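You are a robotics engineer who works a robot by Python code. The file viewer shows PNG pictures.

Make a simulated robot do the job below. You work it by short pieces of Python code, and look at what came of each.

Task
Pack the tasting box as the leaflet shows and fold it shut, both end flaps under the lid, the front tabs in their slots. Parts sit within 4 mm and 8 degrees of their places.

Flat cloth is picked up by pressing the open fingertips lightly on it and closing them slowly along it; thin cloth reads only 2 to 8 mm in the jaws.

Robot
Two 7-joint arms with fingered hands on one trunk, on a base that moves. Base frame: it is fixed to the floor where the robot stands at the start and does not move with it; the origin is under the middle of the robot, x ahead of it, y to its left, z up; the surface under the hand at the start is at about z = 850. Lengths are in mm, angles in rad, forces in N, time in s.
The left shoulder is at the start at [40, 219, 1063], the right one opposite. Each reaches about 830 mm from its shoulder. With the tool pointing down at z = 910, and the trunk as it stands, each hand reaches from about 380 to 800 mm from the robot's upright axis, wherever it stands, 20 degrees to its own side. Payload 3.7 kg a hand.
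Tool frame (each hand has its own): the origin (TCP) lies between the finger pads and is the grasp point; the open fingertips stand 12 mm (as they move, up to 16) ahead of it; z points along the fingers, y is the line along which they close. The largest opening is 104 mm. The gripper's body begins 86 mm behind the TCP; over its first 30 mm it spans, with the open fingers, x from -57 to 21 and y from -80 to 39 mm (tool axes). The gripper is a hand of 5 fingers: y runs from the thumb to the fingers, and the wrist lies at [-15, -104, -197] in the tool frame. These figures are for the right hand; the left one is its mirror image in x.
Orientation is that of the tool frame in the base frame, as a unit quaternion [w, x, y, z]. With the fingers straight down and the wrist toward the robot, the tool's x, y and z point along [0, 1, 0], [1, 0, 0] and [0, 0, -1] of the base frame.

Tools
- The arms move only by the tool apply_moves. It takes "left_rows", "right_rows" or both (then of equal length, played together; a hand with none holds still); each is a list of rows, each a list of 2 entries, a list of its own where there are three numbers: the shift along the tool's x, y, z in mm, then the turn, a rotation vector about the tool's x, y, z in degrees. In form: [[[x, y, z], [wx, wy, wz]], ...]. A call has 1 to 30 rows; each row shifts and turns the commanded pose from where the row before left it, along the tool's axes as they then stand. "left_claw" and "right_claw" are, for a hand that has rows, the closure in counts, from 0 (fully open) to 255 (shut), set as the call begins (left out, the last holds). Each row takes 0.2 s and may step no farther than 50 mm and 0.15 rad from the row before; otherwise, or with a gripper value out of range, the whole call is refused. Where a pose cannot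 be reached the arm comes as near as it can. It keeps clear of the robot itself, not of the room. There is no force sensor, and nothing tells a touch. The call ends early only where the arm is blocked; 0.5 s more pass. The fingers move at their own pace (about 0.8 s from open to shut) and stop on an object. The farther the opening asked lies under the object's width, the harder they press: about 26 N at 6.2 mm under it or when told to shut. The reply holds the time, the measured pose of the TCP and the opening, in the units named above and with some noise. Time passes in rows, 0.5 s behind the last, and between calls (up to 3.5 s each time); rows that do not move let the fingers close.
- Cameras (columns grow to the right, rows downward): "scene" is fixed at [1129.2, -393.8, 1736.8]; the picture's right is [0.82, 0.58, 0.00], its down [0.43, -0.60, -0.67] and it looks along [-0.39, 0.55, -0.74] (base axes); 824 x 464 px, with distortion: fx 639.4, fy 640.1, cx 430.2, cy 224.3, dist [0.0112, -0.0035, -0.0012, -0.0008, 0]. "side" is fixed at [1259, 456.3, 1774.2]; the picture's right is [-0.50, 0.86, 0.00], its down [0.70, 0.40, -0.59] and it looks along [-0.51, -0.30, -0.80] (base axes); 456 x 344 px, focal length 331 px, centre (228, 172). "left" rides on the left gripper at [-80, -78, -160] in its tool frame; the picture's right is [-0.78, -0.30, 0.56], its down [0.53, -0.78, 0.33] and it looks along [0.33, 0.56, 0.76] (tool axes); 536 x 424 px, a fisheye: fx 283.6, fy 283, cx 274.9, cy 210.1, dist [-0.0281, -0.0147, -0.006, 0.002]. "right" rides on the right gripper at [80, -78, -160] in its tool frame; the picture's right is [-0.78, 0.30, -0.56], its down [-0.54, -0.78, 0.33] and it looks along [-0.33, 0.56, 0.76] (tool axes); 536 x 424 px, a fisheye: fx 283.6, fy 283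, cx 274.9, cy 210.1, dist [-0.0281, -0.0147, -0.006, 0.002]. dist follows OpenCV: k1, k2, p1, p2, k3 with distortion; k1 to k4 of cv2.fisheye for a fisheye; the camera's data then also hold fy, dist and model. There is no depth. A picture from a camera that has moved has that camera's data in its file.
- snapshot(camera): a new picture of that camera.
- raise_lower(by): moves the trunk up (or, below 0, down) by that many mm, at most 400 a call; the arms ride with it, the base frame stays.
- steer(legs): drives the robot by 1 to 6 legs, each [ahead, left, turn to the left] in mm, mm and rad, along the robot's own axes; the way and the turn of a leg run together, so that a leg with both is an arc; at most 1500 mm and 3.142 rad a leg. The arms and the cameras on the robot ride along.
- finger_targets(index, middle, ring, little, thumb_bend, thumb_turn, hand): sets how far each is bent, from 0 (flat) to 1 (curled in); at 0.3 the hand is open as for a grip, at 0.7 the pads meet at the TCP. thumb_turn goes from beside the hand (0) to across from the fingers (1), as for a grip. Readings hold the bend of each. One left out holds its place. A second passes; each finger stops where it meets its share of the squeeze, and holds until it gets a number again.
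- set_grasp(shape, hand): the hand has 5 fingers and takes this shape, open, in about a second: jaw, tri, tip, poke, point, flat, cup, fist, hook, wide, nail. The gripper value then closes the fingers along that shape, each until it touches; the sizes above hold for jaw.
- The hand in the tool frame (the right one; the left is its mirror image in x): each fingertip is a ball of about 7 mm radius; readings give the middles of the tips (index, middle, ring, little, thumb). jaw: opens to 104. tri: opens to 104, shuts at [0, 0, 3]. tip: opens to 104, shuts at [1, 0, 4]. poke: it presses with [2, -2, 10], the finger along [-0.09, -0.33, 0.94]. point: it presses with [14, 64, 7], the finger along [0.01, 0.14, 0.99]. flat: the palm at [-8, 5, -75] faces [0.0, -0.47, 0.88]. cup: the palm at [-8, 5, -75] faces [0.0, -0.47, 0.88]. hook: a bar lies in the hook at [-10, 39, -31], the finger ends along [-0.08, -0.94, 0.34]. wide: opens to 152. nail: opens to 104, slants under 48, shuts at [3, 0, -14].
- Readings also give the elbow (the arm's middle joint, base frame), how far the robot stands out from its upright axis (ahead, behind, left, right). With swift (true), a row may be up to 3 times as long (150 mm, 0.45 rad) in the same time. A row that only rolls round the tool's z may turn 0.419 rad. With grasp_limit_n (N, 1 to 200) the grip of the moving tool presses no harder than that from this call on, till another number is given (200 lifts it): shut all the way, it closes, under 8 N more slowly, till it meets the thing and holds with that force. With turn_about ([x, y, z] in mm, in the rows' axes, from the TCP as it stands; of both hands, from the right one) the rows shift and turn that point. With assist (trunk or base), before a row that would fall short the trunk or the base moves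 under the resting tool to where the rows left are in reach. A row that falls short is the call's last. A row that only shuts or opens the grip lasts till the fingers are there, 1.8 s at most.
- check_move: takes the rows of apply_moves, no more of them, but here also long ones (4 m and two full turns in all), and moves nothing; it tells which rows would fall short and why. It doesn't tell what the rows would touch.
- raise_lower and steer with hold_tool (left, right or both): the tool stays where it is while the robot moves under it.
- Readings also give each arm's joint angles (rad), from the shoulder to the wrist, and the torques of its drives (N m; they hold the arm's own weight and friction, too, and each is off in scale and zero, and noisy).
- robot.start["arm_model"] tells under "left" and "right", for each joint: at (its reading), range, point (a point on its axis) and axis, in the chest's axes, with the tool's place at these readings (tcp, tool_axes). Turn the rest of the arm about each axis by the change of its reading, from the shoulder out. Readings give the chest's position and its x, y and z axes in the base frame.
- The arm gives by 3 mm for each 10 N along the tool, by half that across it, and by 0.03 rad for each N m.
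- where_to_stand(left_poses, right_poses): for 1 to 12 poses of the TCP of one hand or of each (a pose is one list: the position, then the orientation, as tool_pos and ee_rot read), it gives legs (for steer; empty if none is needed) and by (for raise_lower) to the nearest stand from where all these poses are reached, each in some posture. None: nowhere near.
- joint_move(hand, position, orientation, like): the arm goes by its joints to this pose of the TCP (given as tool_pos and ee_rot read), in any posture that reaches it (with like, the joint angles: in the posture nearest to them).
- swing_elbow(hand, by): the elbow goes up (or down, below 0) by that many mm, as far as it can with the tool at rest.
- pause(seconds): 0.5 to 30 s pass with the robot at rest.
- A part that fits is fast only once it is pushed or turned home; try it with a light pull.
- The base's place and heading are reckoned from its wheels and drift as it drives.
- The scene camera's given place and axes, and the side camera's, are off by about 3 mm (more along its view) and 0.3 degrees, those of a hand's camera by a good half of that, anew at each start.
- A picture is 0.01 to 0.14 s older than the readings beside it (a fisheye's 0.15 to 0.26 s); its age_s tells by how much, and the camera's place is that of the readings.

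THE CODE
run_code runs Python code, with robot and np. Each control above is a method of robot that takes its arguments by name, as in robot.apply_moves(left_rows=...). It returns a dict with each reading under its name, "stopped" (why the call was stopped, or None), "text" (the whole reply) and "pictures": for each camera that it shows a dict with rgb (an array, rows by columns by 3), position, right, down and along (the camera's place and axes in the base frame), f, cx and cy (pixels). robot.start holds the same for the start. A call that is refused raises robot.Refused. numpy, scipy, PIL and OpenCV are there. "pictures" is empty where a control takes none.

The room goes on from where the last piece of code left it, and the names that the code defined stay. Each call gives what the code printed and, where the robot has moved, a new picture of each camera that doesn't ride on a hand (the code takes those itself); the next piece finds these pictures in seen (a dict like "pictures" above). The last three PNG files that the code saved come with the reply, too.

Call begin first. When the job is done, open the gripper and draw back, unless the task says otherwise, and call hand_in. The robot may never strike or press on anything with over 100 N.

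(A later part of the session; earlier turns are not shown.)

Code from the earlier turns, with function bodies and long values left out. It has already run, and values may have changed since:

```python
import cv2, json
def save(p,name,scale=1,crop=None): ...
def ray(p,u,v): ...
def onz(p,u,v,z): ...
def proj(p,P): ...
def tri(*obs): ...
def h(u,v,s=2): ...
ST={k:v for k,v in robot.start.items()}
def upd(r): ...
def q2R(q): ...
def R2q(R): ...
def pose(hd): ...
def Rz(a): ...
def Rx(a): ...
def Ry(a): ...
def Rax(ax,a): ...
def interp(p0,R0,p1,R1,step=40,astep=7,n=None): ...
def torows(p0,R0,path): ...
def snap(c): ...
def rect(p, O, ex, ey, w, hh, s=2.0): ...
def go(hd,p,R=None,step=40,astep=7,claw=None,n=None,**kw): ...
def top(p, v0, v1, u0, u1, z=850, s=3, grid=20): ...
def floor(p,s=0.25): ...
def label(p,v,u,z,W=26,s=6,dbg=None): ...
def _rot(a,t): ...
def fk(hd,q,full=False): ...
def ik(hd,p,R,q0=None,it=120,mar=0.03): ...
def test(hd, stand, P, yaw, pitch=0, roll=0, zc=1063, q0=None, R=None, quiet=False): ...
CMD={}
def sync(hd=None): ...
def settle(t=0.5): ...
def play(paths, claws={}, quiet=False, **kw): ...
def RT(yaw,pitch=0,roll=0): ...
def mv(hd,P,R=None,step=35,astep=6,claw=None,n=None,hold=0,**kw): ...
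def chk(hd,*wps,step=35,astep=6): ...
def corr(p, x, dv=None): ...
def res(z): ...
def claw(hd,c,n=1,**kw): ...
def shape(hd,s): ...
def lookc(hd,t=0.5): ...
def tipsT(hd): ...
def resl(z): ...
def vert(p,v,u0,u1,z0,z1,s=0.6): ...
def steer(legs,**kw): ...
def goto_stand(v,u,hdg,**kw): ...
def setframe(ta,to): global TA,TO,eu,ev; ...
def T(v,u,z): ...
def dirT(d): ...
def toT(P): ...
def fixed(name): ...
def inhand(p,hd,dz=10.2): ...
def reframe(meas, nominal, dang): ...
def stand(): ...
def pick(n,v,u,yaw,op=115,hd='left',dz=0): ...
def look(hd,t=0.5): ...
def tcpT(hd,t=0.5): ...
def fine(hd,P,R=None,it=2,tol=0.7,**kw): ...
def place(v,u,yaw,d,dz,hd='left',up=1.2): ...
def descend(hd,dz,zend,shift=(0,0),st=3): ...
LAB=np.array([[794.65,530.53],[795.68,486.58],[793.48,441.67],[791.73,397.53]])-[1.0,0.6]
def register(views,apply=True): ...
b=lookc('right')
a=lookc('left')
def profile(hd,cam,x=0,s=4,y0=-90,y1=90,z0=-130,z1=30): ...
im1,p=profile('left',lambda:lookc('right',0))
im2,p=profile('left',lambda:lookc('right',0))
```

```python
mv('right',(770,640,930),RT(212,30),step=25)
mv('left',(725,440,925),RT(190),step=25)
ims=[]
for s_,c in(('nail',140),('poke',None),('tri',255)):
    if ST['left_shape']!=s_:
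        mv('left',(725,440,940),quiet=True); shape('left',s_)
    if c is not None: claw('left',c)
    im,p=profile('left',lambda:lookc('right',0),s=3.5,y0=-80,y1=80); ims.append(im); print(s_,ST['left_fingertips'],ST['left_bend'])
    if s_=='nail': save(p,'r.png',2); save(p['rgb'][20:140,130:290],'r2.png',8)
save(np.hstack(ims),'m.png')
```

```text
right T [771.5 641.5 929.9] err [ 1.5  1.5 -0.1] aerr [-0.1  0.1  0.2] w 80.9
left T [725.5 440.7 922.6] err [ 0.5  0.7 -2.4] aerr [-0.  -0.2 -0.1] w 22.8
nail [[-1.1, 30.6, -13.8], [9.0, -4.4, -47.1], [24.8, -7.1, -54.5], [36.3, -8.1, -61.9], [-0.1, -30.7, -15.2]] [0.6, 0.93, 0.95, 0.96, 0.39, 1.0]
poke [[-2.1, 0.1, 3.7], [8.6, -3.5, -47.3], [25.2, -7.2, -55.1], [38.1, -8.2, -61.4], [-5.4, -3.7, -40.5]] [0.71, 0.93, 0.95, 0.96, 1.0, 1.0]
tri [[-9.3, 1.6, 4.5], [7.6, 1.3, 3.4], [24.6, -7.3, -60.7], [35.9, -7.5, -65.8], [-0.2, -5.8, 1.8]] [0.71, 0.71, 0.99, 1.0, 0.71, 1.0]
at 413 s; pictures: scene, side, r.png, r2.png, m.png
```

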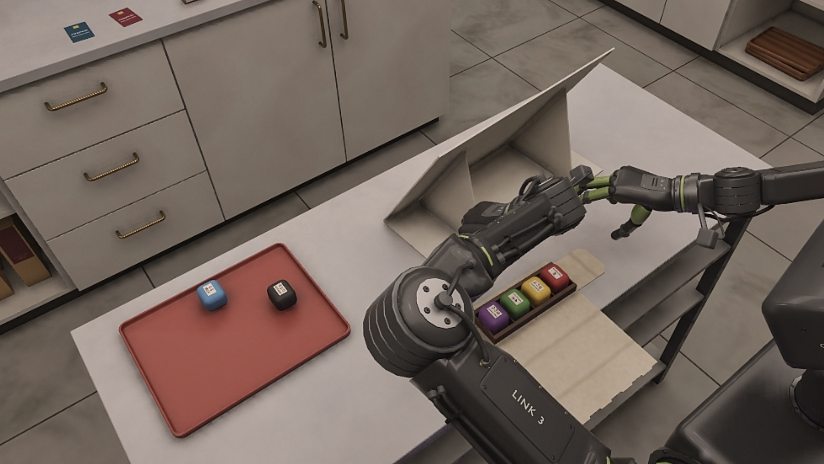

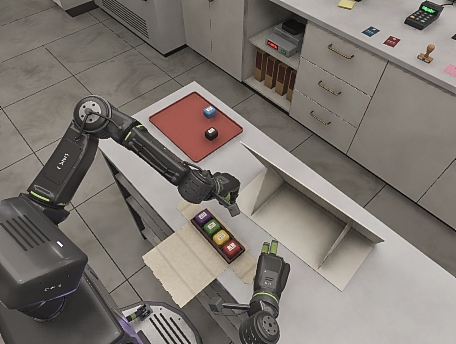

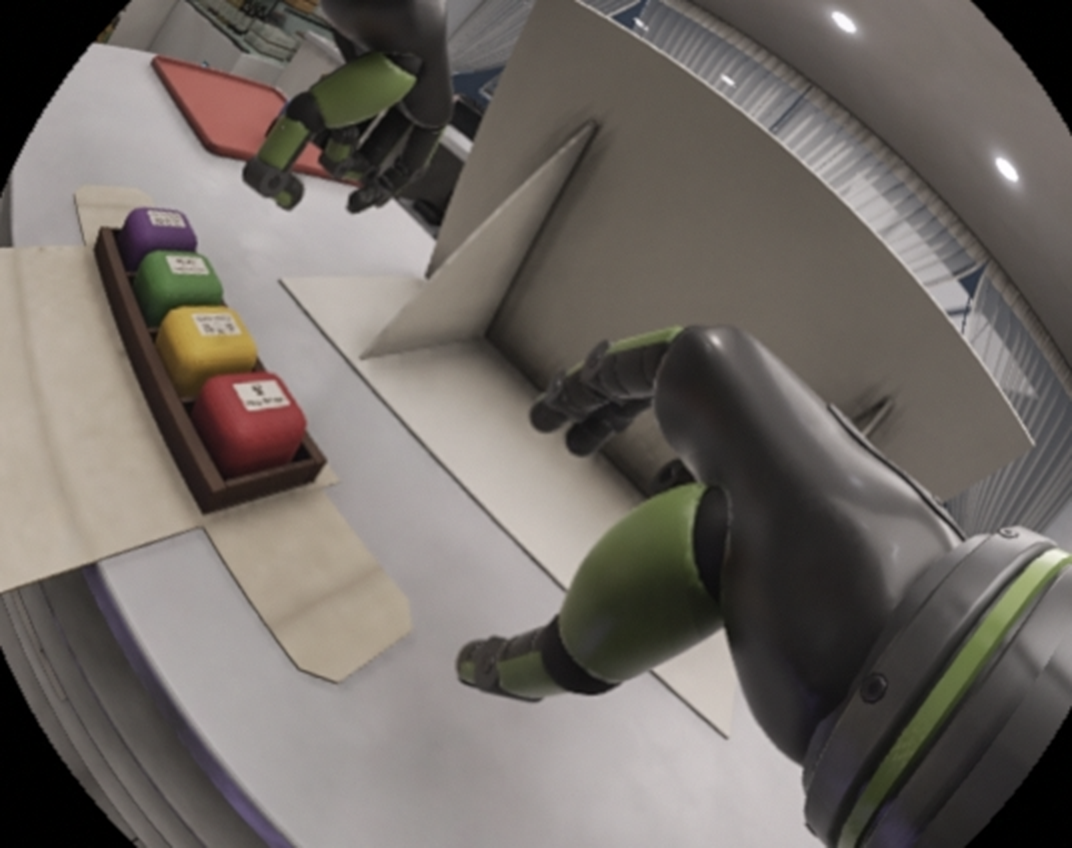

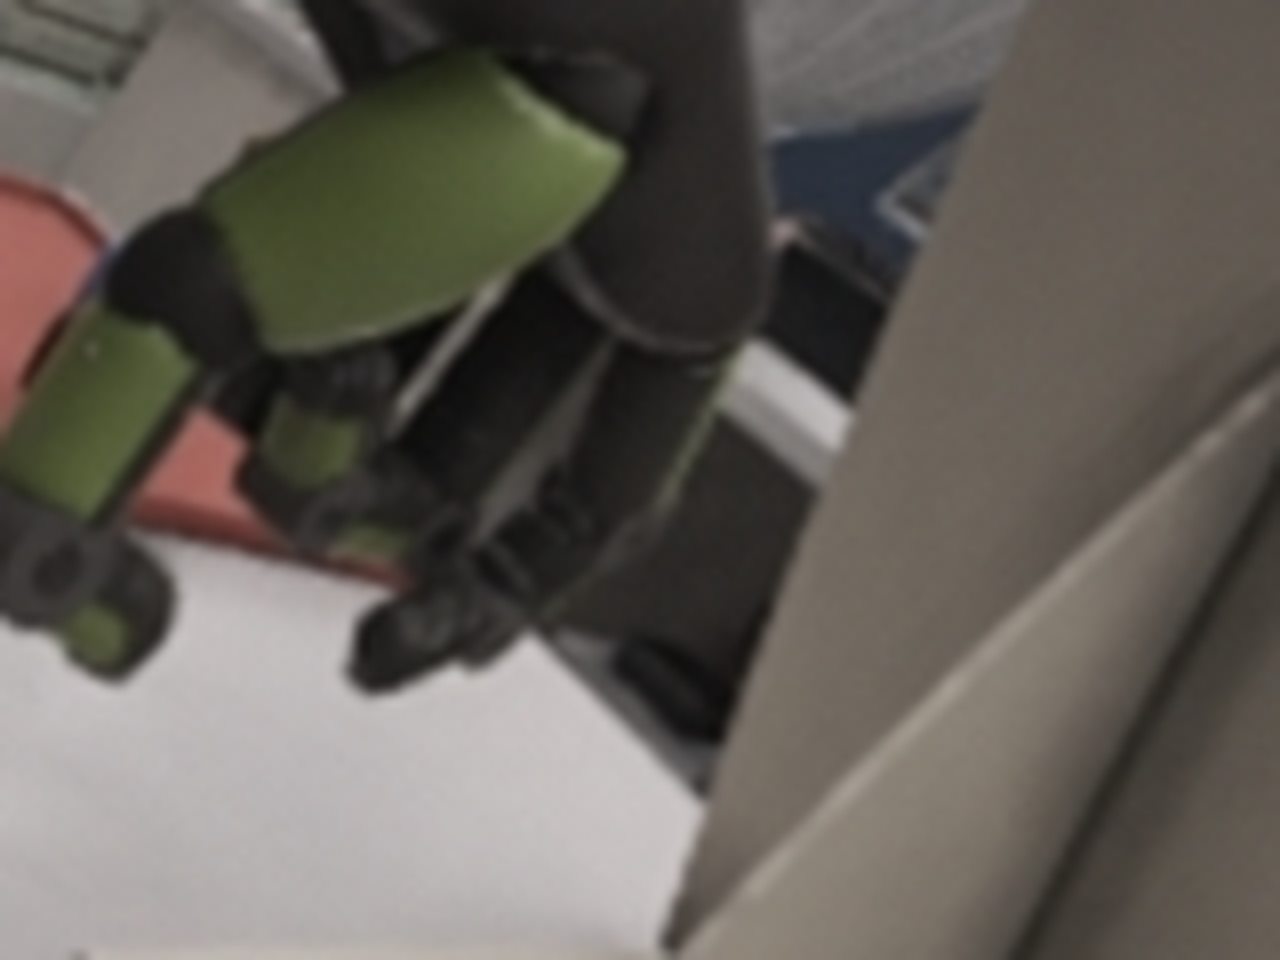

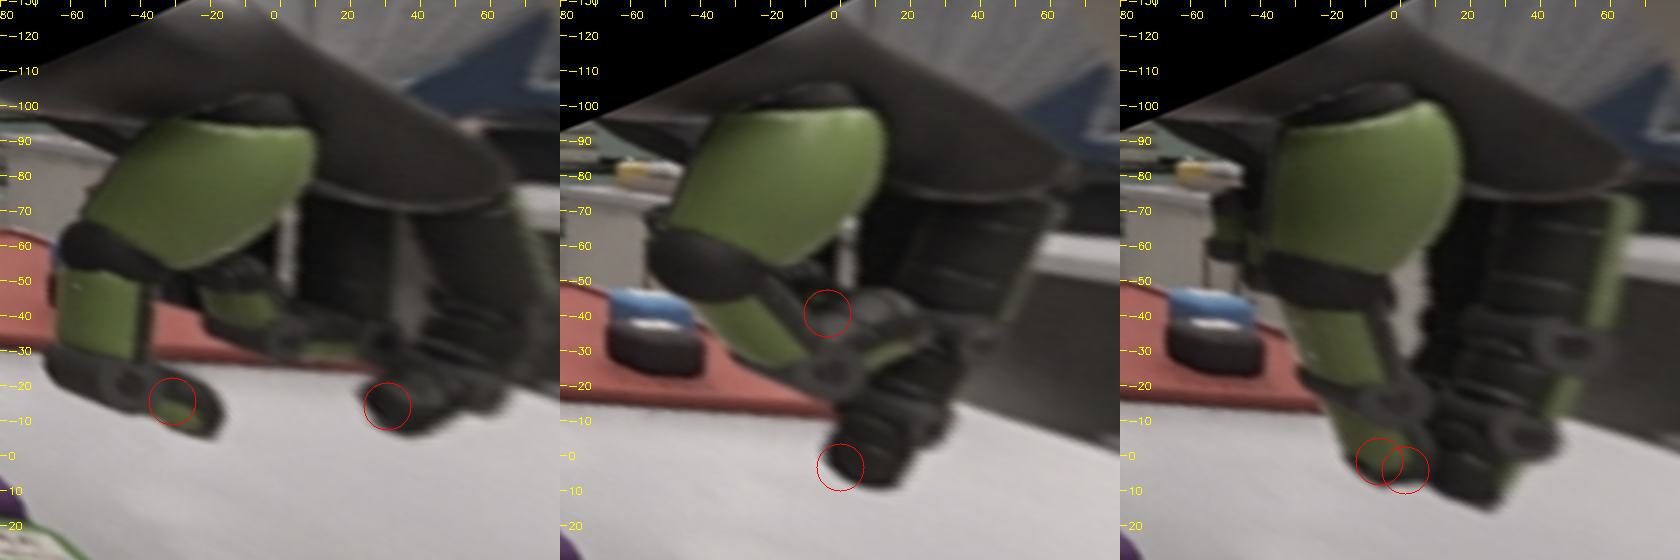

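```python
mv('right',(790,660,950),RT(190,10),step=25)
mv('left',(760,330,950),RT(200),step=25)
shape('left','nail'); claw('left',150)
def ft(hd,**kw):
    r=upd(robot.finger_targets(hand=hd,**kw)); print(ST[hd+'_fingertips'],ST[hd+'_bend']); return r
print(ST['left_fingertips'])
ft('left',thumb_bend=0.0,thumb_turn=0.3); a=lookc('left'); save(a,'l.png',1.5)
ft('left',thumb_bend=0.3,thumb_turn=0.0); a=lookc('left'); save(a,'l2.png',1.5)
```

```text
right T [791.8 661.9 949.1] err [ 1.8  1.9 -0.9] aerr [-0.1 -0.1 -0. ] w 80.9
left T [759.8 329.4 951.5] err [-0.2 -0.6  1.5] aerr [ 0.3  0.2 -0.3] w 0.0
[[-1.1, 29.5, -14.1], [7.4, -4.2, -47.3], [25.3, -7.4, -55.3], [36.2, -8.5, -60.4], [-0.6, -28.7, -14.8]]
[[-1.0, 28.4, -13.1], [7.4, -4.2, -47.3], [25.3, -7.4, -55.3], [36.4, -8.1, -61.9], [-8.7, -42.8, -6.6]] [0.63, 0.93, 0.95, 0.96, 0.38, 1.0]
[[-1.0, 28.4, -13.1], [7.4, -4.2, -47.3], [25.3, -7.4, -55.3], [36.4, -8.1, -61.9], [-17.6, -51.3, 1.0]] [0.63, 0.93, 0.95, 0.96, 0.35, 0.95]
at 423 s; pictures: scene, side, l.png, l2.png
```

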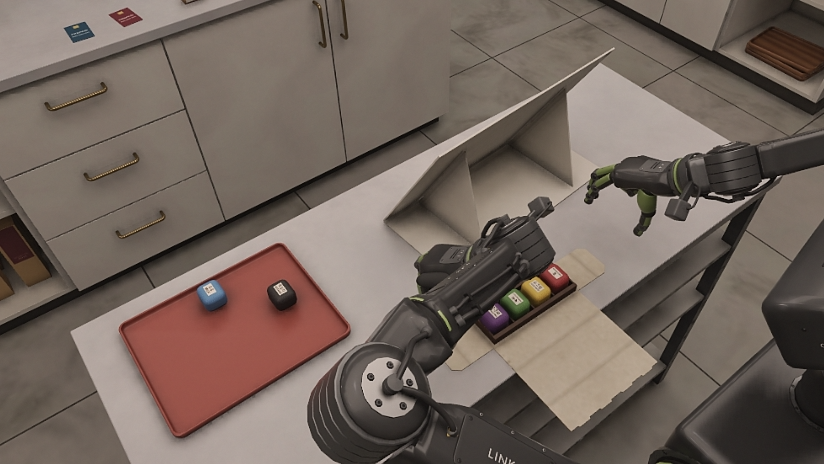

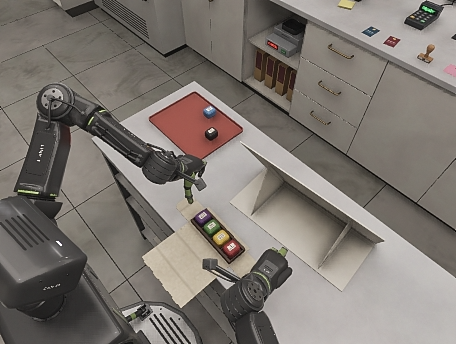

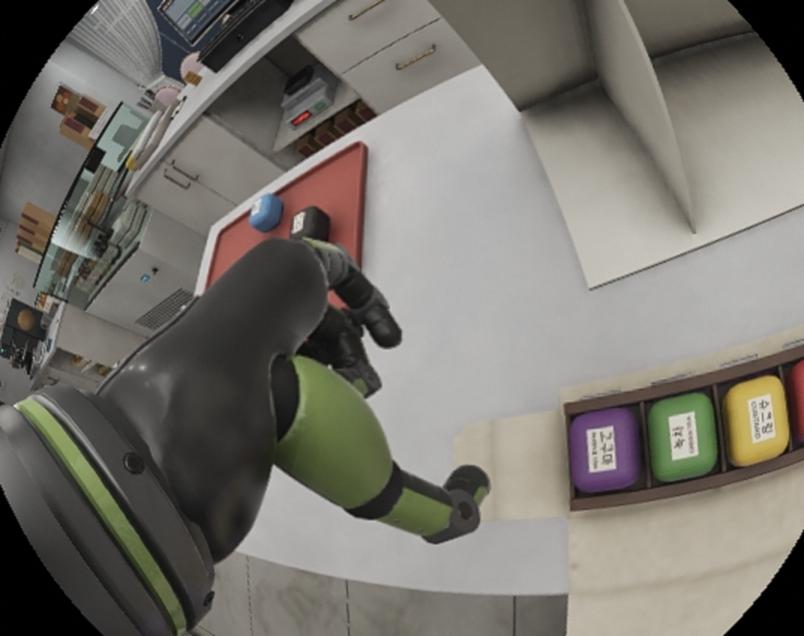

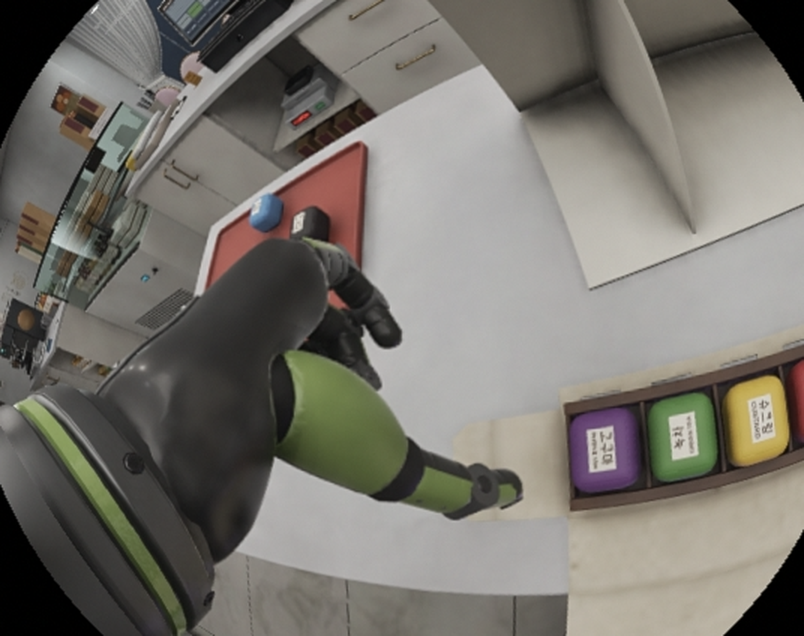

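```python
settle(2); print(ST['left_fingertips'],ST['left_bend'])
for i in range(3):
    r=ft('left',thumb_bend=0.0,thumb_turn=0.0)
print([l for l in r['text'].split('\n') if not l.startswith(('left_','right_'))])
a=lookc('left'); save(a,'l2.png',1.5)
```

```text
[[-1.0, 28.4, -13.1], [7.4, -4.2, -47.3], [25.3, -7.4, -55.3], [36.4, -8.1, -61.9], [-33.2, -61.0, -2.3]] [0.63, 0.93, 0.95, 0.96, 0.3, 0.78]
[[-1.0, 28.4, -13.1], [7.4, -4.2, -47.3], [25.3, -7.4, -55.3], [36.4, -8.1, -61.9], [-42.6, -79.2, -15.2]] [0.63, 0.93, 0.95, 0.96, 0.0, 0.73]
[[-1.0, 28.4, -13.1], [7.4, -4.2, -47.3], [25.3, -7.4, -55.3], [36.4, -8.1, -61.9], [-56.1, -73.8, -19.5]] [0.63, 0.93, 0.95, 0.96, 0.09, 0.62]
[[-1.0, 28.4, -13.1], [7.4, -4.2, -47.3], [25.3, -7.4, -55.3], [36.4, -8.1, -61.9], [-73.0, -67.9, -29.0]] [0.63, 0.93, 0.95, 0.96, 0.16, 0.47]
['clock: 428.4', 'trunk travel left (down, up): [-300.0, 171.0]', 'robot x, y, heading: [1302.4, 63.8, 2.814]', 'stands out: [525.0, 398.0, 454.0, 570.0]', 'chest position: [1301.4, 68.0, 1062.8]', 'chest axes: [[-0.9476, 0.3195, -0.0011], [-0.3195, -0.9476, 0.0007], [-0.0009, 0.001, 1.0]]']
at 429 s; pictures: scene, side, l2.png
```

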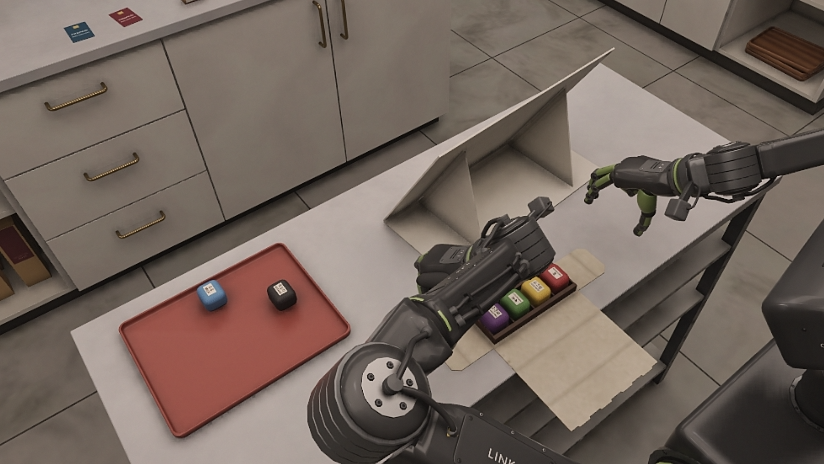

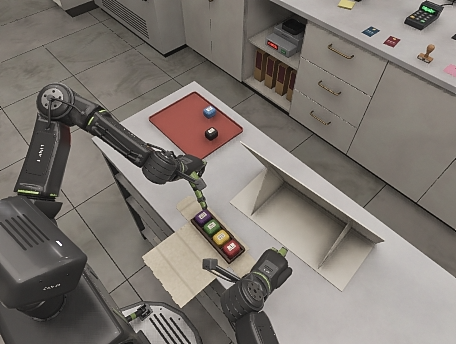

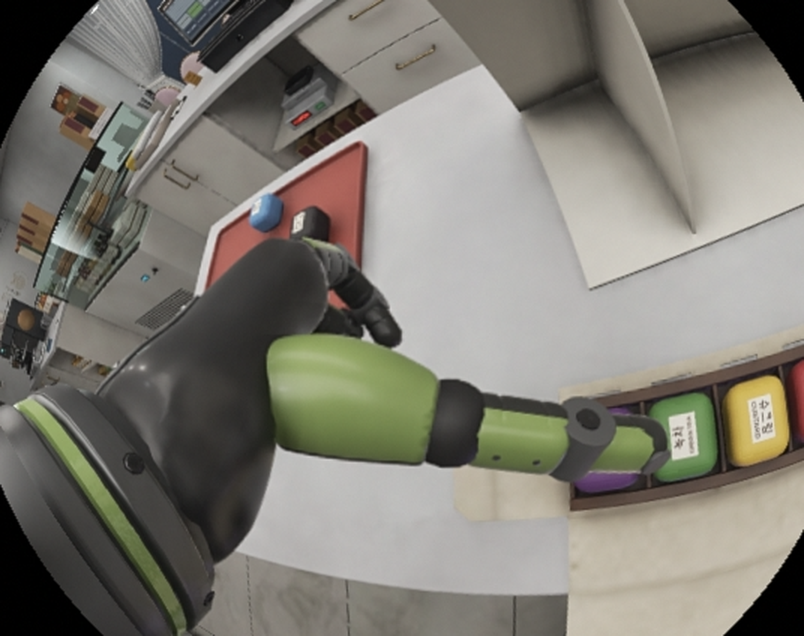

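```python
ft('left',thumb_bend=0.1,thumb_turn=0.5); settle(3); print(ST['left_fingertips'],ST['left_bend'])
shape('right','poke'); print(ST['right_fingertips'])
mv('left',(793,295,920),RT(250),step=20); mv('left',(793,302,875),RT(270),step=12)
a=lookc('left'); save(a,'l.png',2); print(toT(a['tcp']),tipsT('left'))
chk('right',((793,590,900),RT(195)),((793,590,860),RT(195)))
```

```text
[[-1.0, 28.4, -13.1], [7.4, -4.2, -47.3], [25.3, -7.4, -55.3], [36.4, -8.1, -61.9], [-75.2, -65.4, -28.5]] [0.63, 0.93, 0.95, 0.96, 0.22, 0.47]
[[-1.0, 28.4, -13.1], [7.4, -4.2, -47.3], [25.3, -7.4, -55.3], [36.4, -8.1, -61.9], [-71.4, -69.4, -28.0]] [0.63, 0.93, 0.95, 0.96, 0.13, 0.48]
[[1.7, 7.6, 4.8], [-9.2, -2.8, -42.2], [-24.7, -7.0, -50.7], [-39.3, -9.9, -57.0], [9.8, 0.9, -38.7]]
left T [793.7 295.8 920.7] err [0.7 0.8 0.7] aerr [-0.3 -0.   0. ] w 106.5
left T [792.2 303.2 875.3] err [-0.8  1.2  0.3] aerr [-0.1  0.1  0.3] w 106.9
[792.18 301.19 873.93] [[791.68 274.62 888.71]
 [800.04 307.25 922.88]
 [817.95 310.51 930.85]
 [829.06 311.25 937.43]
 [720.99 373.19 904.62]]
every row is in reach
at 439 s; pictures: scene, side, l.png
```

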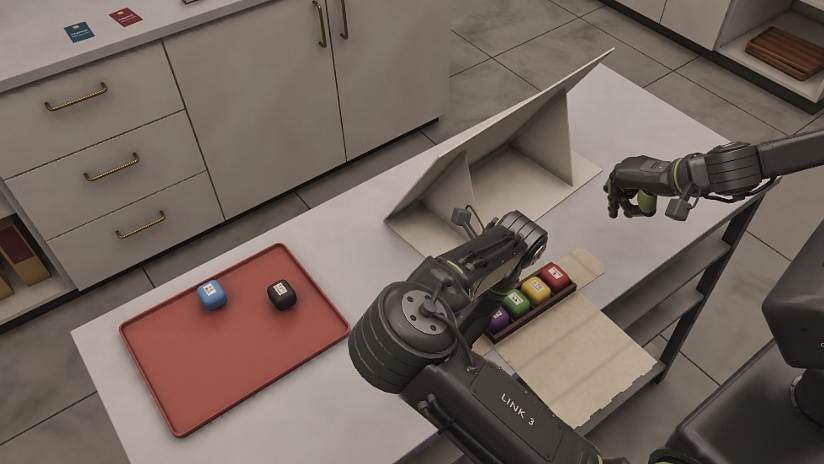

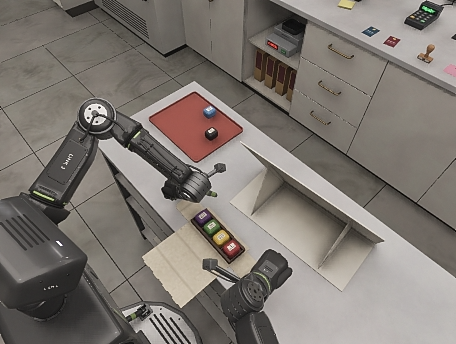

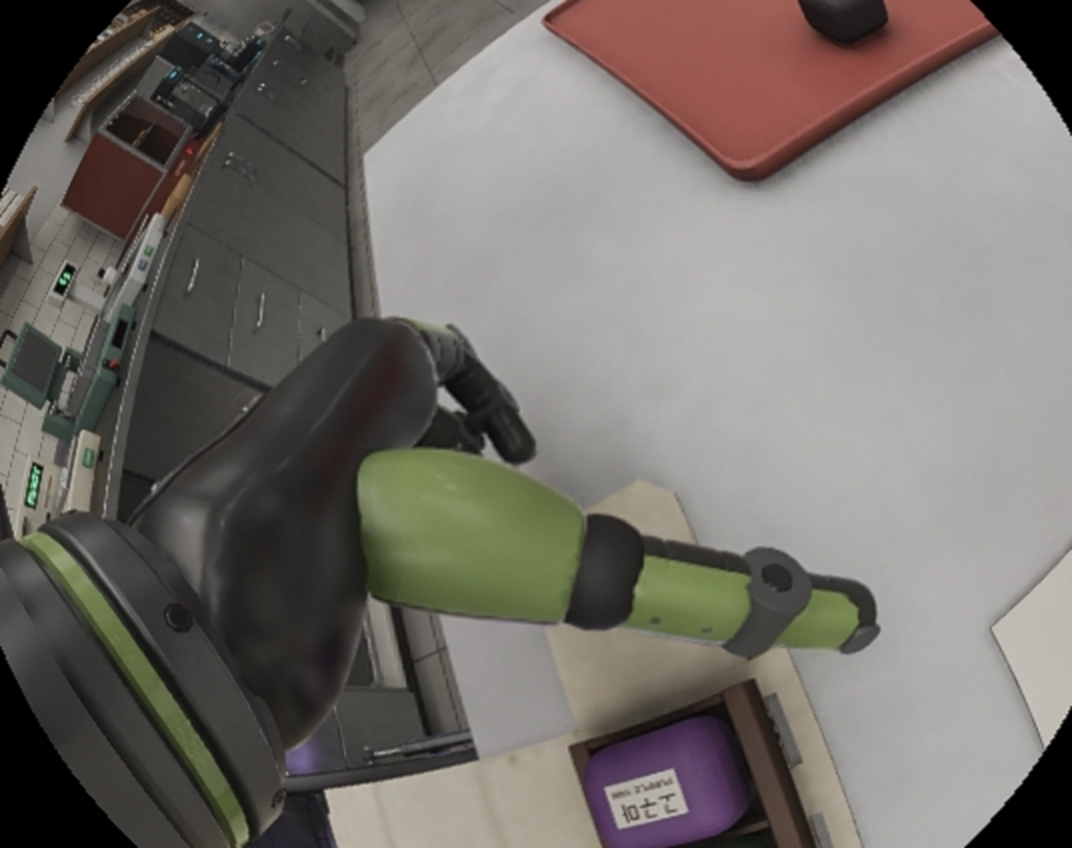

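```python
claw('right',255); print(ST['right_fingertips'])
mv('right',(793,590,900),RT(195),step=20); mv('right',(793,590,868),step=10)
def probe(hd,n,st=1.0,d=(0,0,-1)):
    for i in range(n):
        c=toT(CMD[hd][0])+np.array(d)*st; mv(hd,c,n=1,quiet=True); a=look(hd)
        print(hd,'cmd',c.round(1),'cam-cmd',(toT(a['tcp'])-c).round(1),'rd-cmd',(toT(pose(hd)[0])-c).round(1),'tip',ST[hd+'_fingertips'][0],'tq',np.array(ST[hd+'_joint torques'])[[0,1,3,5]])
probe('right',8)
mv('left',(794,303,853),step=8); probe('left',10)
a=lookc('left'); save(a,'l.png',2)
```

```text
[[3.0, 0.6, 2.9], [-9.0, -3.4, -47.2], [-24.7, -7.2, -55.1], [-37.8, -9.2, -60.9], [6.2, -2.5, -40.7]]
right T [795.6 591.5 899.9] err [ 2.6  1.5 -0.1] aerr [ 0.1 -0.1 -0.2] w 0.0
right T [793.1 589.5 868.1] err [ 0.1 -0.5  0.1] aerr [ 0.2 -0.  -0.2] w 0.0
right cmd [793. 590. 867.] cam-cmd [ 1.8  2.1 -0.3] rd-cmd [ 0.8  1.5 -2.1] tip [3.0, 0.6, 2.9] tq [ 9.94 -3.68  1.16  0.1 ]
right cmd [793. 590. 866.] cam-cmd [-0.8  1.2  0.1] rd-cmd [ 0.5  1.  -0.4] tip [3.0, 0.6, 2.9] tq [10.39 -3.08  1.55  0.04]
right cmd [793. 590. 865.] cam-cmd [0.1 1.4 0.3] rd-cmd [ 0.9  0.7 -1.7] tip [3.0, 0.6, 2.9] tq [10.29 -4.15  1.59  0.11]
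right cmd [793. 590. 864.] cam-cmd [ 0.5  1.  -1. ] rd-cmd [-0.3  1.  -1.5] tip [3.0, 0.6, 2.9] tq [10.57 -3.97  1.65  0.06]
right cmd [793. 590. 863.] cam-cmd [ 0.6  1.1 -0.2] rd-cmd [-0.2  1.1 -0.7] tip [1.8, -0.2, 2.9] tq [ 9.66 -3.71  1.2   0.07]
right cmd [793. 590. 862.] cam-cmd [0.8 0.8 0.6] rd-cmd [-0.2  0.6  0.7] tip [2.2, -0.7, 3.6] tq [ 9.43 -3.71  1.19  0.19]
right cmd [793. 590. 861.] cam-cmd [1.  0.8 1.9] rd-cmd [0.1 0.5 1.9] tip [2.0, -0.3, 2.7] tq [ 9.38 -3.97  1.18  0.1 ]
right cmd [793. 590. 860.] cam-cmd [0.6 0.8 2.8] rd-cmd [-0.3  0.5  2.8] tip [2.0, -0.3, 2.7] tq [ 8.97 -3.81  1.    0.24]
left T [793.2 302.4 853.7] err [-0.8 -0.6  0.7] aerr [0.  0.1 0.1] w 107.1
left cmd [794. 303. 852.] cam-cmd [-0.2 -0.  -1.4] rd-cmd [ 0.1 -0.6 -0.2] tip [-1.0, 28.4, -13.1] tq [12.44  0.78 -1.92 -0.7 ]
left cmd [794. 303. 851.] cam-cmd [-1.4  0.1 -0.9] rd-cmd [-0.6 -1.4 -0.1] tip [-1.0, 28.4, -13.1] tq [13.06  1.38 -1.7  -0.7 ]
left cmd [794. 303. 850.] cam-cmd [-1.  -1.4 -0.1] rd-cmd [-0.7  0.1  0.8] tip [-1.0, 28.4, -13.1] tq [12.54  0.83 -2.16 -0.7 ]
left cmd [794. 303. 849.] cam-cmd [-0.8 -1.6 -1.1] rd-cmd [ 0.2 -0.5  0. ] tip [-1.0, 28.4, -13.1] tq [12.67  1.03 -1.91 -0.68]
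left cmd [794. 303. 848.] cam-cmd [-0.9 -0.3  0.9] rd-cmd [-1.9  0.2  2.4] tip [-1.0, 28.4, -13.1] tq [12.52  0.7  -2.01 -0.69]
left cmd [794. 303. 847.] cam-cmd [-2.2  0.3  0.7] rd-cmd [-1.8  1.1  0.4] tip [-1.0, 28.4, -13.1] tq [12.92  1.25 -1.92 -0.72]
left cmd [794. 303. 846.] cam-cmd [ 0.4 -1.4 -0.3] rd-cmd [-2.7  0.7  0.5] tip [-1.0, 28.4, -13.1] tq [13.05  1.48 -1.92 -0.67]
left cmd [794. 303. 845.] cam-cmd [-0.  -2.  -1.5] rd-cmd [-0.8 -0.4  0.5] tip [-1.0, 28.4, -13.1] tq [12.63  1.05 -2.04 -0.7 ]
left cmd [794. 303. 844.] cam-cmd [-0.8 -0.8  0.5] rd-cmd [-1.4  0.2  1.1] tip [-1.0, 28.4, -13.1] tq [12.75  0.65 -1.91 -0.57]
left cmd [794. 303. 843.] cam-cmd [ 0.6 -1.3 -1.1] rd-cmd [-1.  -0.1 -0.6] tip [-2.1, 28.4, -14.9] tq [11.67  1.32 -1.73 -0.49]
at 463 s; pictures: scene, side, l.png
```

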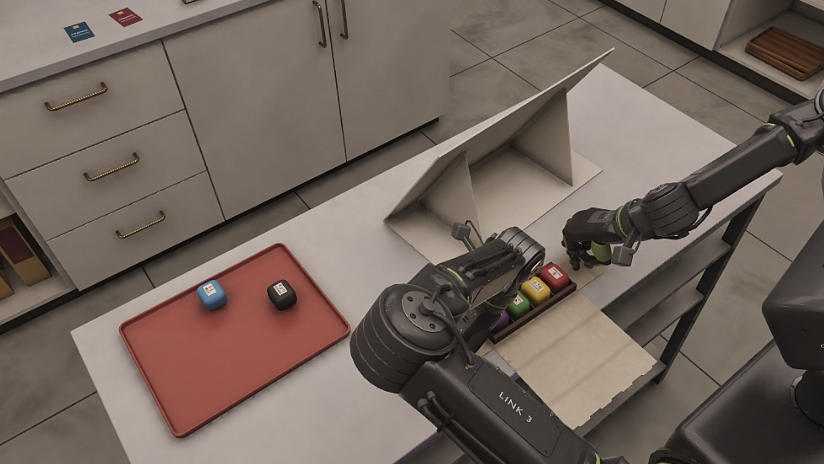

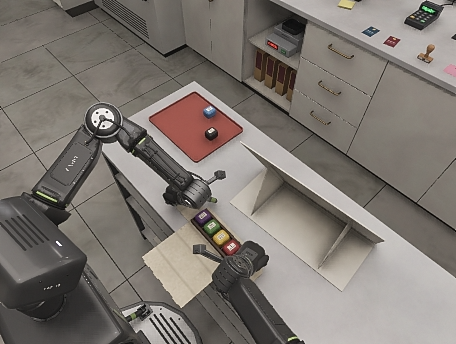

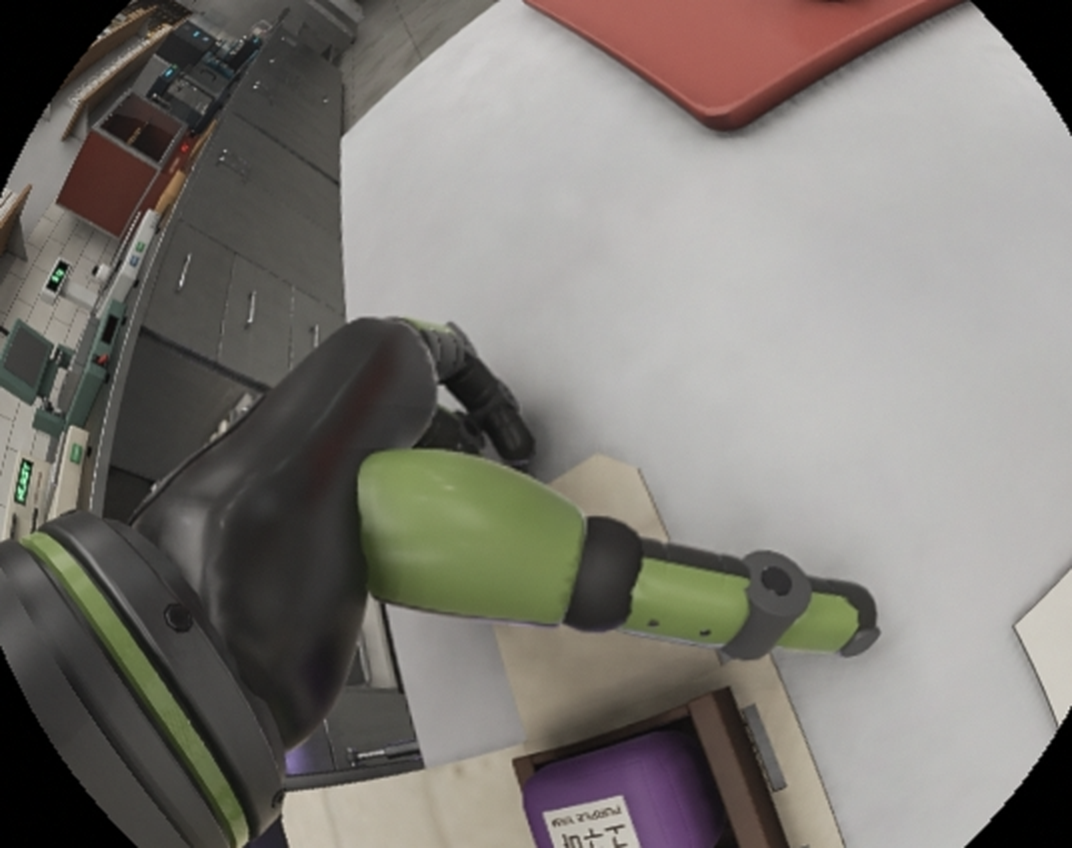

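```python
ims=[]
def step(hd,d,R=None,n=1,crop=(150,330,200,420)):
    c=toT(CMD[hd][0])+np.array(d); mv(hd,c,R,n=n,quiet=True); a=lookc(hd)
    print(hd,'cmd',c.round(1),'cam-cmd',(toT(a['tcp'])-c).round(1),'tip',ST[hd+'_fingertips'][0],'tq',np.array(ST[hd+'_joint torques'])[[0,1,3,4,5,6]])
    ims.append(a['rgb'][crop[0]:crop[1],crop[2]:crop[3]]); return a
def sheet(name='m.png',cols=3,s=2.2):
    global ims
    while len(ims)%cols: ims.append(ims[0]*0)
    save(np.vstack([np.hstack(ims[i:i+cols]) for i in range(0,len(ims),cols)]),name,s); ims=[]
for du in(5,3,3,3,3,3): a=step('left',(0,du,0),n=2)
sheet()
```

```text
left cmd [794. 308. 843.] cam-cmd [ 0.1 -0.6  1.7] tip [-1.5, 29.5, -14.4] tq [11.89  0.65 -1.67 -0.01 -0.17 -0.09]
left cmd [794. 311. 843.] cam-cmd [ 0.2 -0.4 -0.5] tip [-1.5, 29.5, -14.4] tq [11.65  0.92 -1.4   0.07 -0.2  -0.1 ]
left cmd [794. 314. 843.] cam-cmd [-0.2 -0.4  0.8] tip [-1.5, 29.5, -14.4] tq [12.74  1.65 -1.78 -0.13 -0.54 -0.09]
left cmd [794. 317. 843.] cam-cmd [ 0.8 -0.8  0.4] tip [-1.0, 30.4, -13.7] tq [12.38  0.8  -1.8  -0.16 -0.13 -0.07]
left cmd [794. 320. 843.] cam-cmd [-1.2 -0.3 -0.5] tip [-0.9, 32.2, -13.9] tq [11.5   0.38 -1.85  0.03  0.12 -0.11]
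left cmd [794. 323. 843.] cam-cmd [-0.7 -1.   0.3] tip [0.4, 33.5, -14.0] tq [11.56  0.23 -1.88  0.08  0.28 -0.11]
at 470 s; pictures: scene, side, m.png
```

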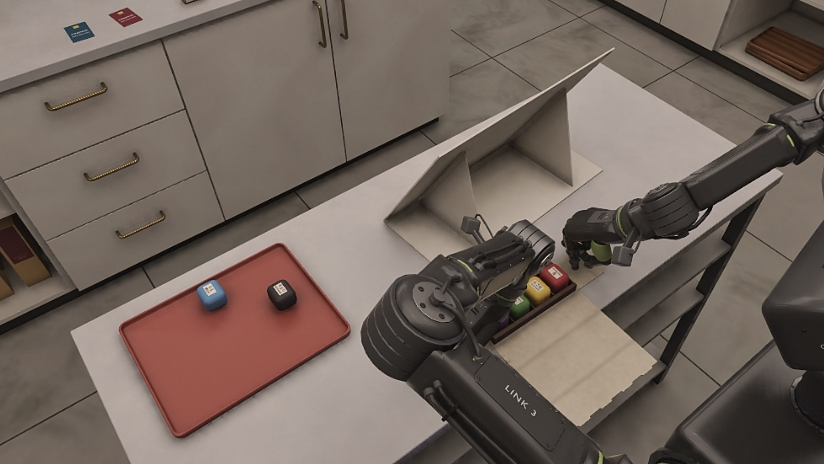

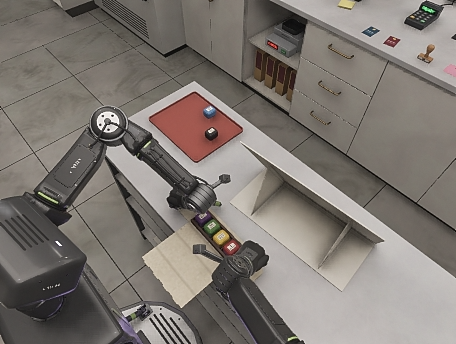

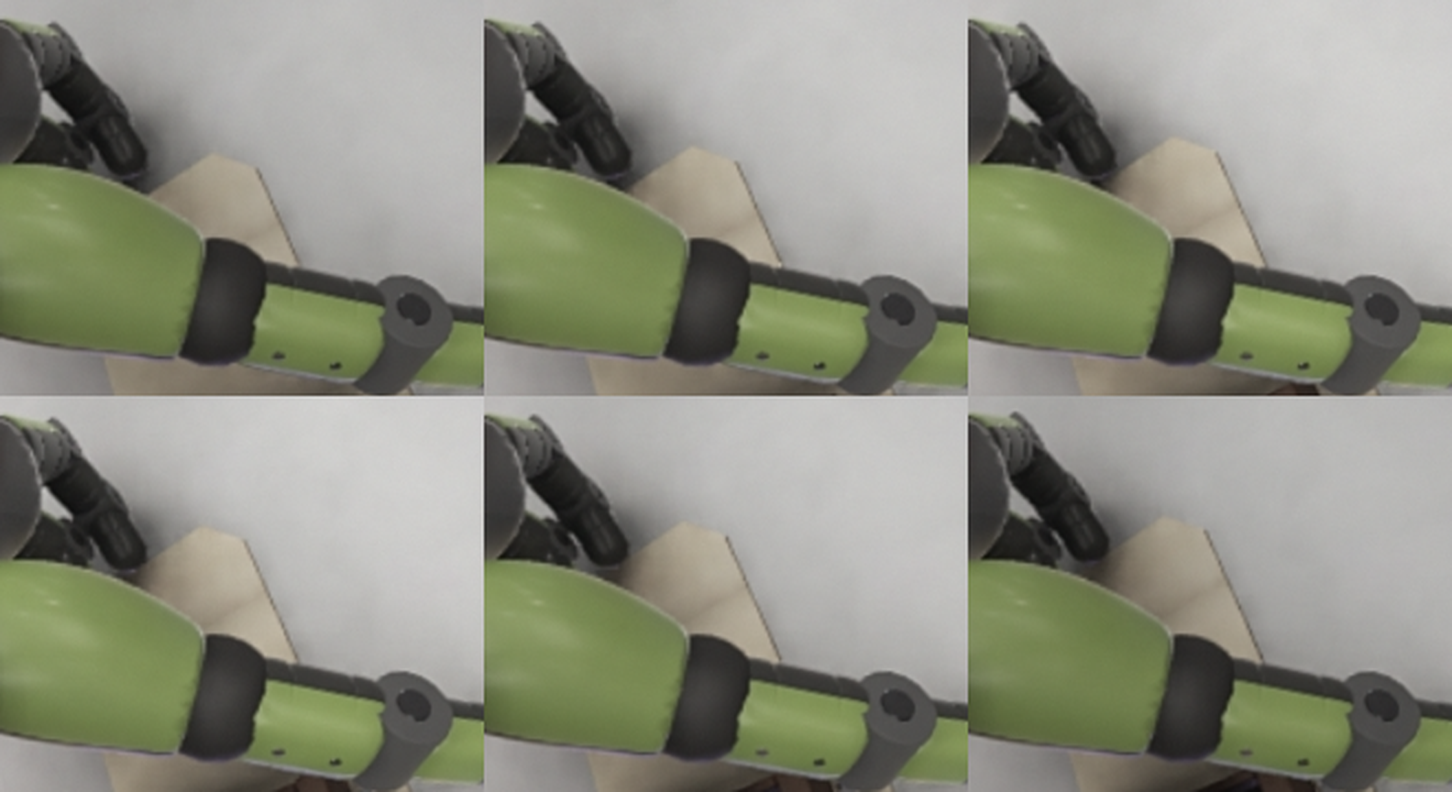

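```python
print(ST['left_shape'])
a=step('left',(0,-16,0),n=3); a=step('left',(0,0,12),n=2); ims=[]
def tip2tcp(P,R,tip): return np.array(P,float)-dirT(R@np.array(tip,float))
TIPL=np.array([-1.2,28.6,-13.6])
for pt in(-8,-14,-20):
    R=RT(270,pt); test('left',stand(),tip2tcp((792,275,858),R,TIPL),270,pt,q0=ST['left_joint angles'])
R=RT(270,-14); chk('left',(tip2tcp((792,275,866),R,TIPL),R),(tip2tcp((792,300,857),R,TIPL),R))
a=lookc('left'); save(top(a,735,860,260,420,851.5,6,10),'t.png')
```

```text
fingers
left cmd [794. 307. 843.] cam-cmd [ 0.5 -0.  -0.9] tip [-1.5, 30.7, -14.9] tq [11.82  0.63 -1.88 -0.08 -0.3  -0.08]
left cmd [794. 307. 855.] cam-cmd [-0.7  0.3 -1.7] tip [-1.2, 29.9, -15.3] tq [12.93  1.12 -1.93 -0.15 -0.7  -0.02]
left [793.2  305.21 848.51] 270 -8 OK  0.0 0.0 [ 1.97  0.42 -2.08  1.85  1.71 -1.65  2.87] margin 0.13 7
left [793.2  306.04 851.72] 270 -14 OK  0.0 0.0 [ 1.95  0.51 -2.03  1.88  1.7  -1.61  2.84] margin 0.16 7
left [793.2  306.53 855.  ] 270 -20 OK  0.0 0.0 [ 1.93  0.59 -1.97  1.91  1.69 -1.57  2.81] margin 0.2 7
every row is in reach
at 474 s; pictures: scene, side, t.png
```

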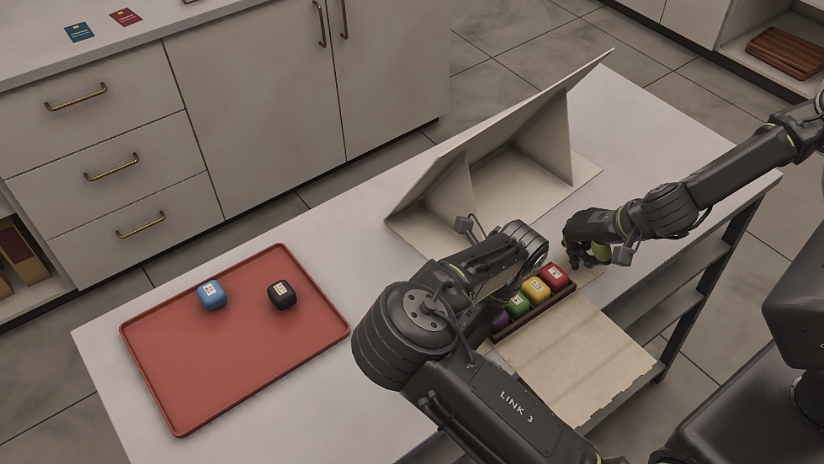

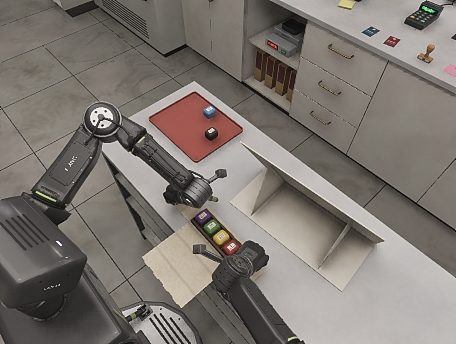

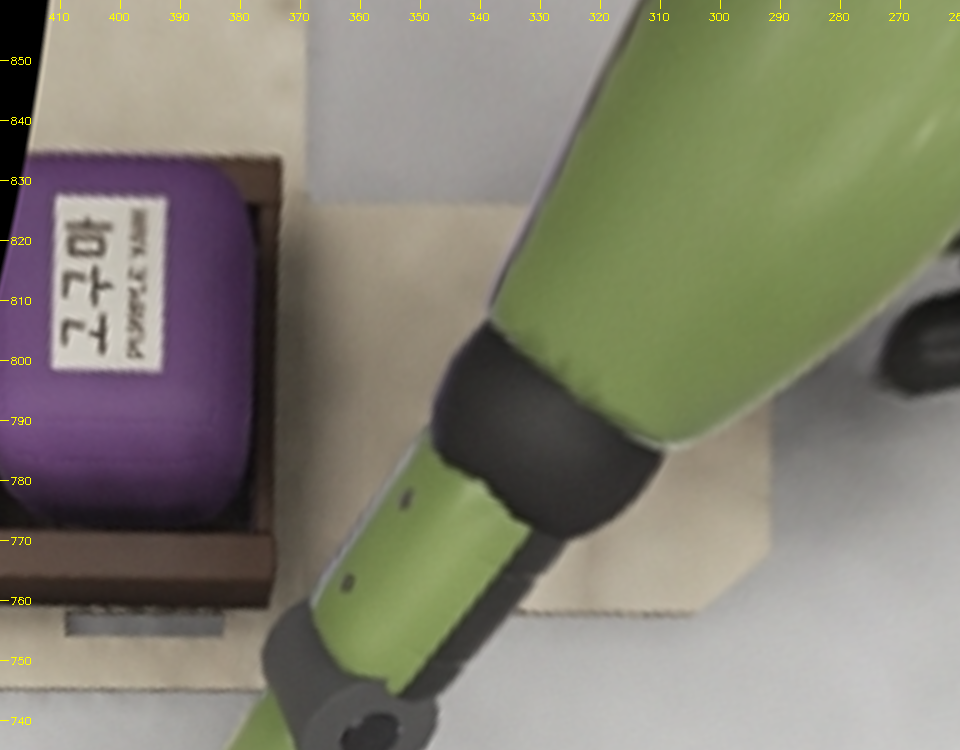

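```python
def touch(hd,maxd=14,st=1.0,thr=0.14,j=5,d=(0,0,-1),extra=0.0,verbose=True):
    base=np.mean([settle()[hd+'_joint torques'][j] for _ in range(1)]); log=[]
    for i in range(int(maxd/st)):
        c=toT(CMD[hd][0])+np.array(d)*st; mv(hd,c,n=1,quiet=True); tq=ST[hd+'_joint torques'][j]; log.append(tq)
        if abs(tq-base)>thr: break
        if i<2: base=(base+tq)/2
    print('touch at cmd',c.round(1),'base',round(base,2),log,'tip',tipsT(hd)[0])
    return c
TIPL=np.array([-1.2,29.5,-14.5])
R=RT(270,-14)
mv('left',tip2tcp((792,276,872),R,TIPL),R,step=8); mv('left',tip2tcp((792,276,864),R,TIPL),R,step=3)
touch('left',10)
for du in(4,3,3,3,3,3): a=step('left',(0,du,0),n=2)
sheet()
```

```text
left T [791.1 309.3 863.9] err [-2.1  1.2 -1.2] aerr [0.2 0.2 0.3] w 108.4
left T [791.6 307.2 856.5] err [-1.6 -0.9 -0.6] aerr [0.1 0.2 0.3] w 108.4
touch at cmd [793.2 308.1 850.1] base -0.43 [-0.44, -0.41, -0.48, -0.4, -0.38, -0.34, -0.22] tip [792.7  278.05 858.37]
left cmd [793.2 312.1 850.1] cam-cmd [ 0.1 -1.3 -1.1] tip [-0.5, 28.3, -15.3] tq [11.39  0.69 -1.44  0.14 -0.11 -0.11]
left cmd [793.2 315.1 850.1] cam-cmd [ 0.2 -1.4  0.3] tip [-0.5, 28.3, -15.3] tq [11.52  0.28 -1.58  0.03  0.02 -0.12]
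left cmd [793.2 318.1 850.1] cam-cmd [-0.7 -0.  -0.1] tip [-0.5, 28.3, -15.3] tq [11.65 -0.21 -1.62  0.02  0.06 -0.1 ]
left cmd [793.2 321.1 850.1] cam-cmd [-0.3 -0.7  0.5] tip [-1.4, 31.4, -15.3] tq [11.27 -0.67 -1.06  0.33  0.4  -0.14]
left cmd [793.2 324.1 850.1] cam-cmd [ 0.2 -0.4  0.1] tip [-0.7, 33.9, -15.4] tq [10.94 -0.93 -1.09  0.37  0.58 -0.06]
left cmd [793.2 327.1 850.1] cam-cmd [-1.1 -1.3  0.3] tip [0.1, 37.2, -15.0] tq [10.87 -0.99 -1.2   0.38  0.73 -0.12]
at 487 s; pictures: scene, side, m.png
```

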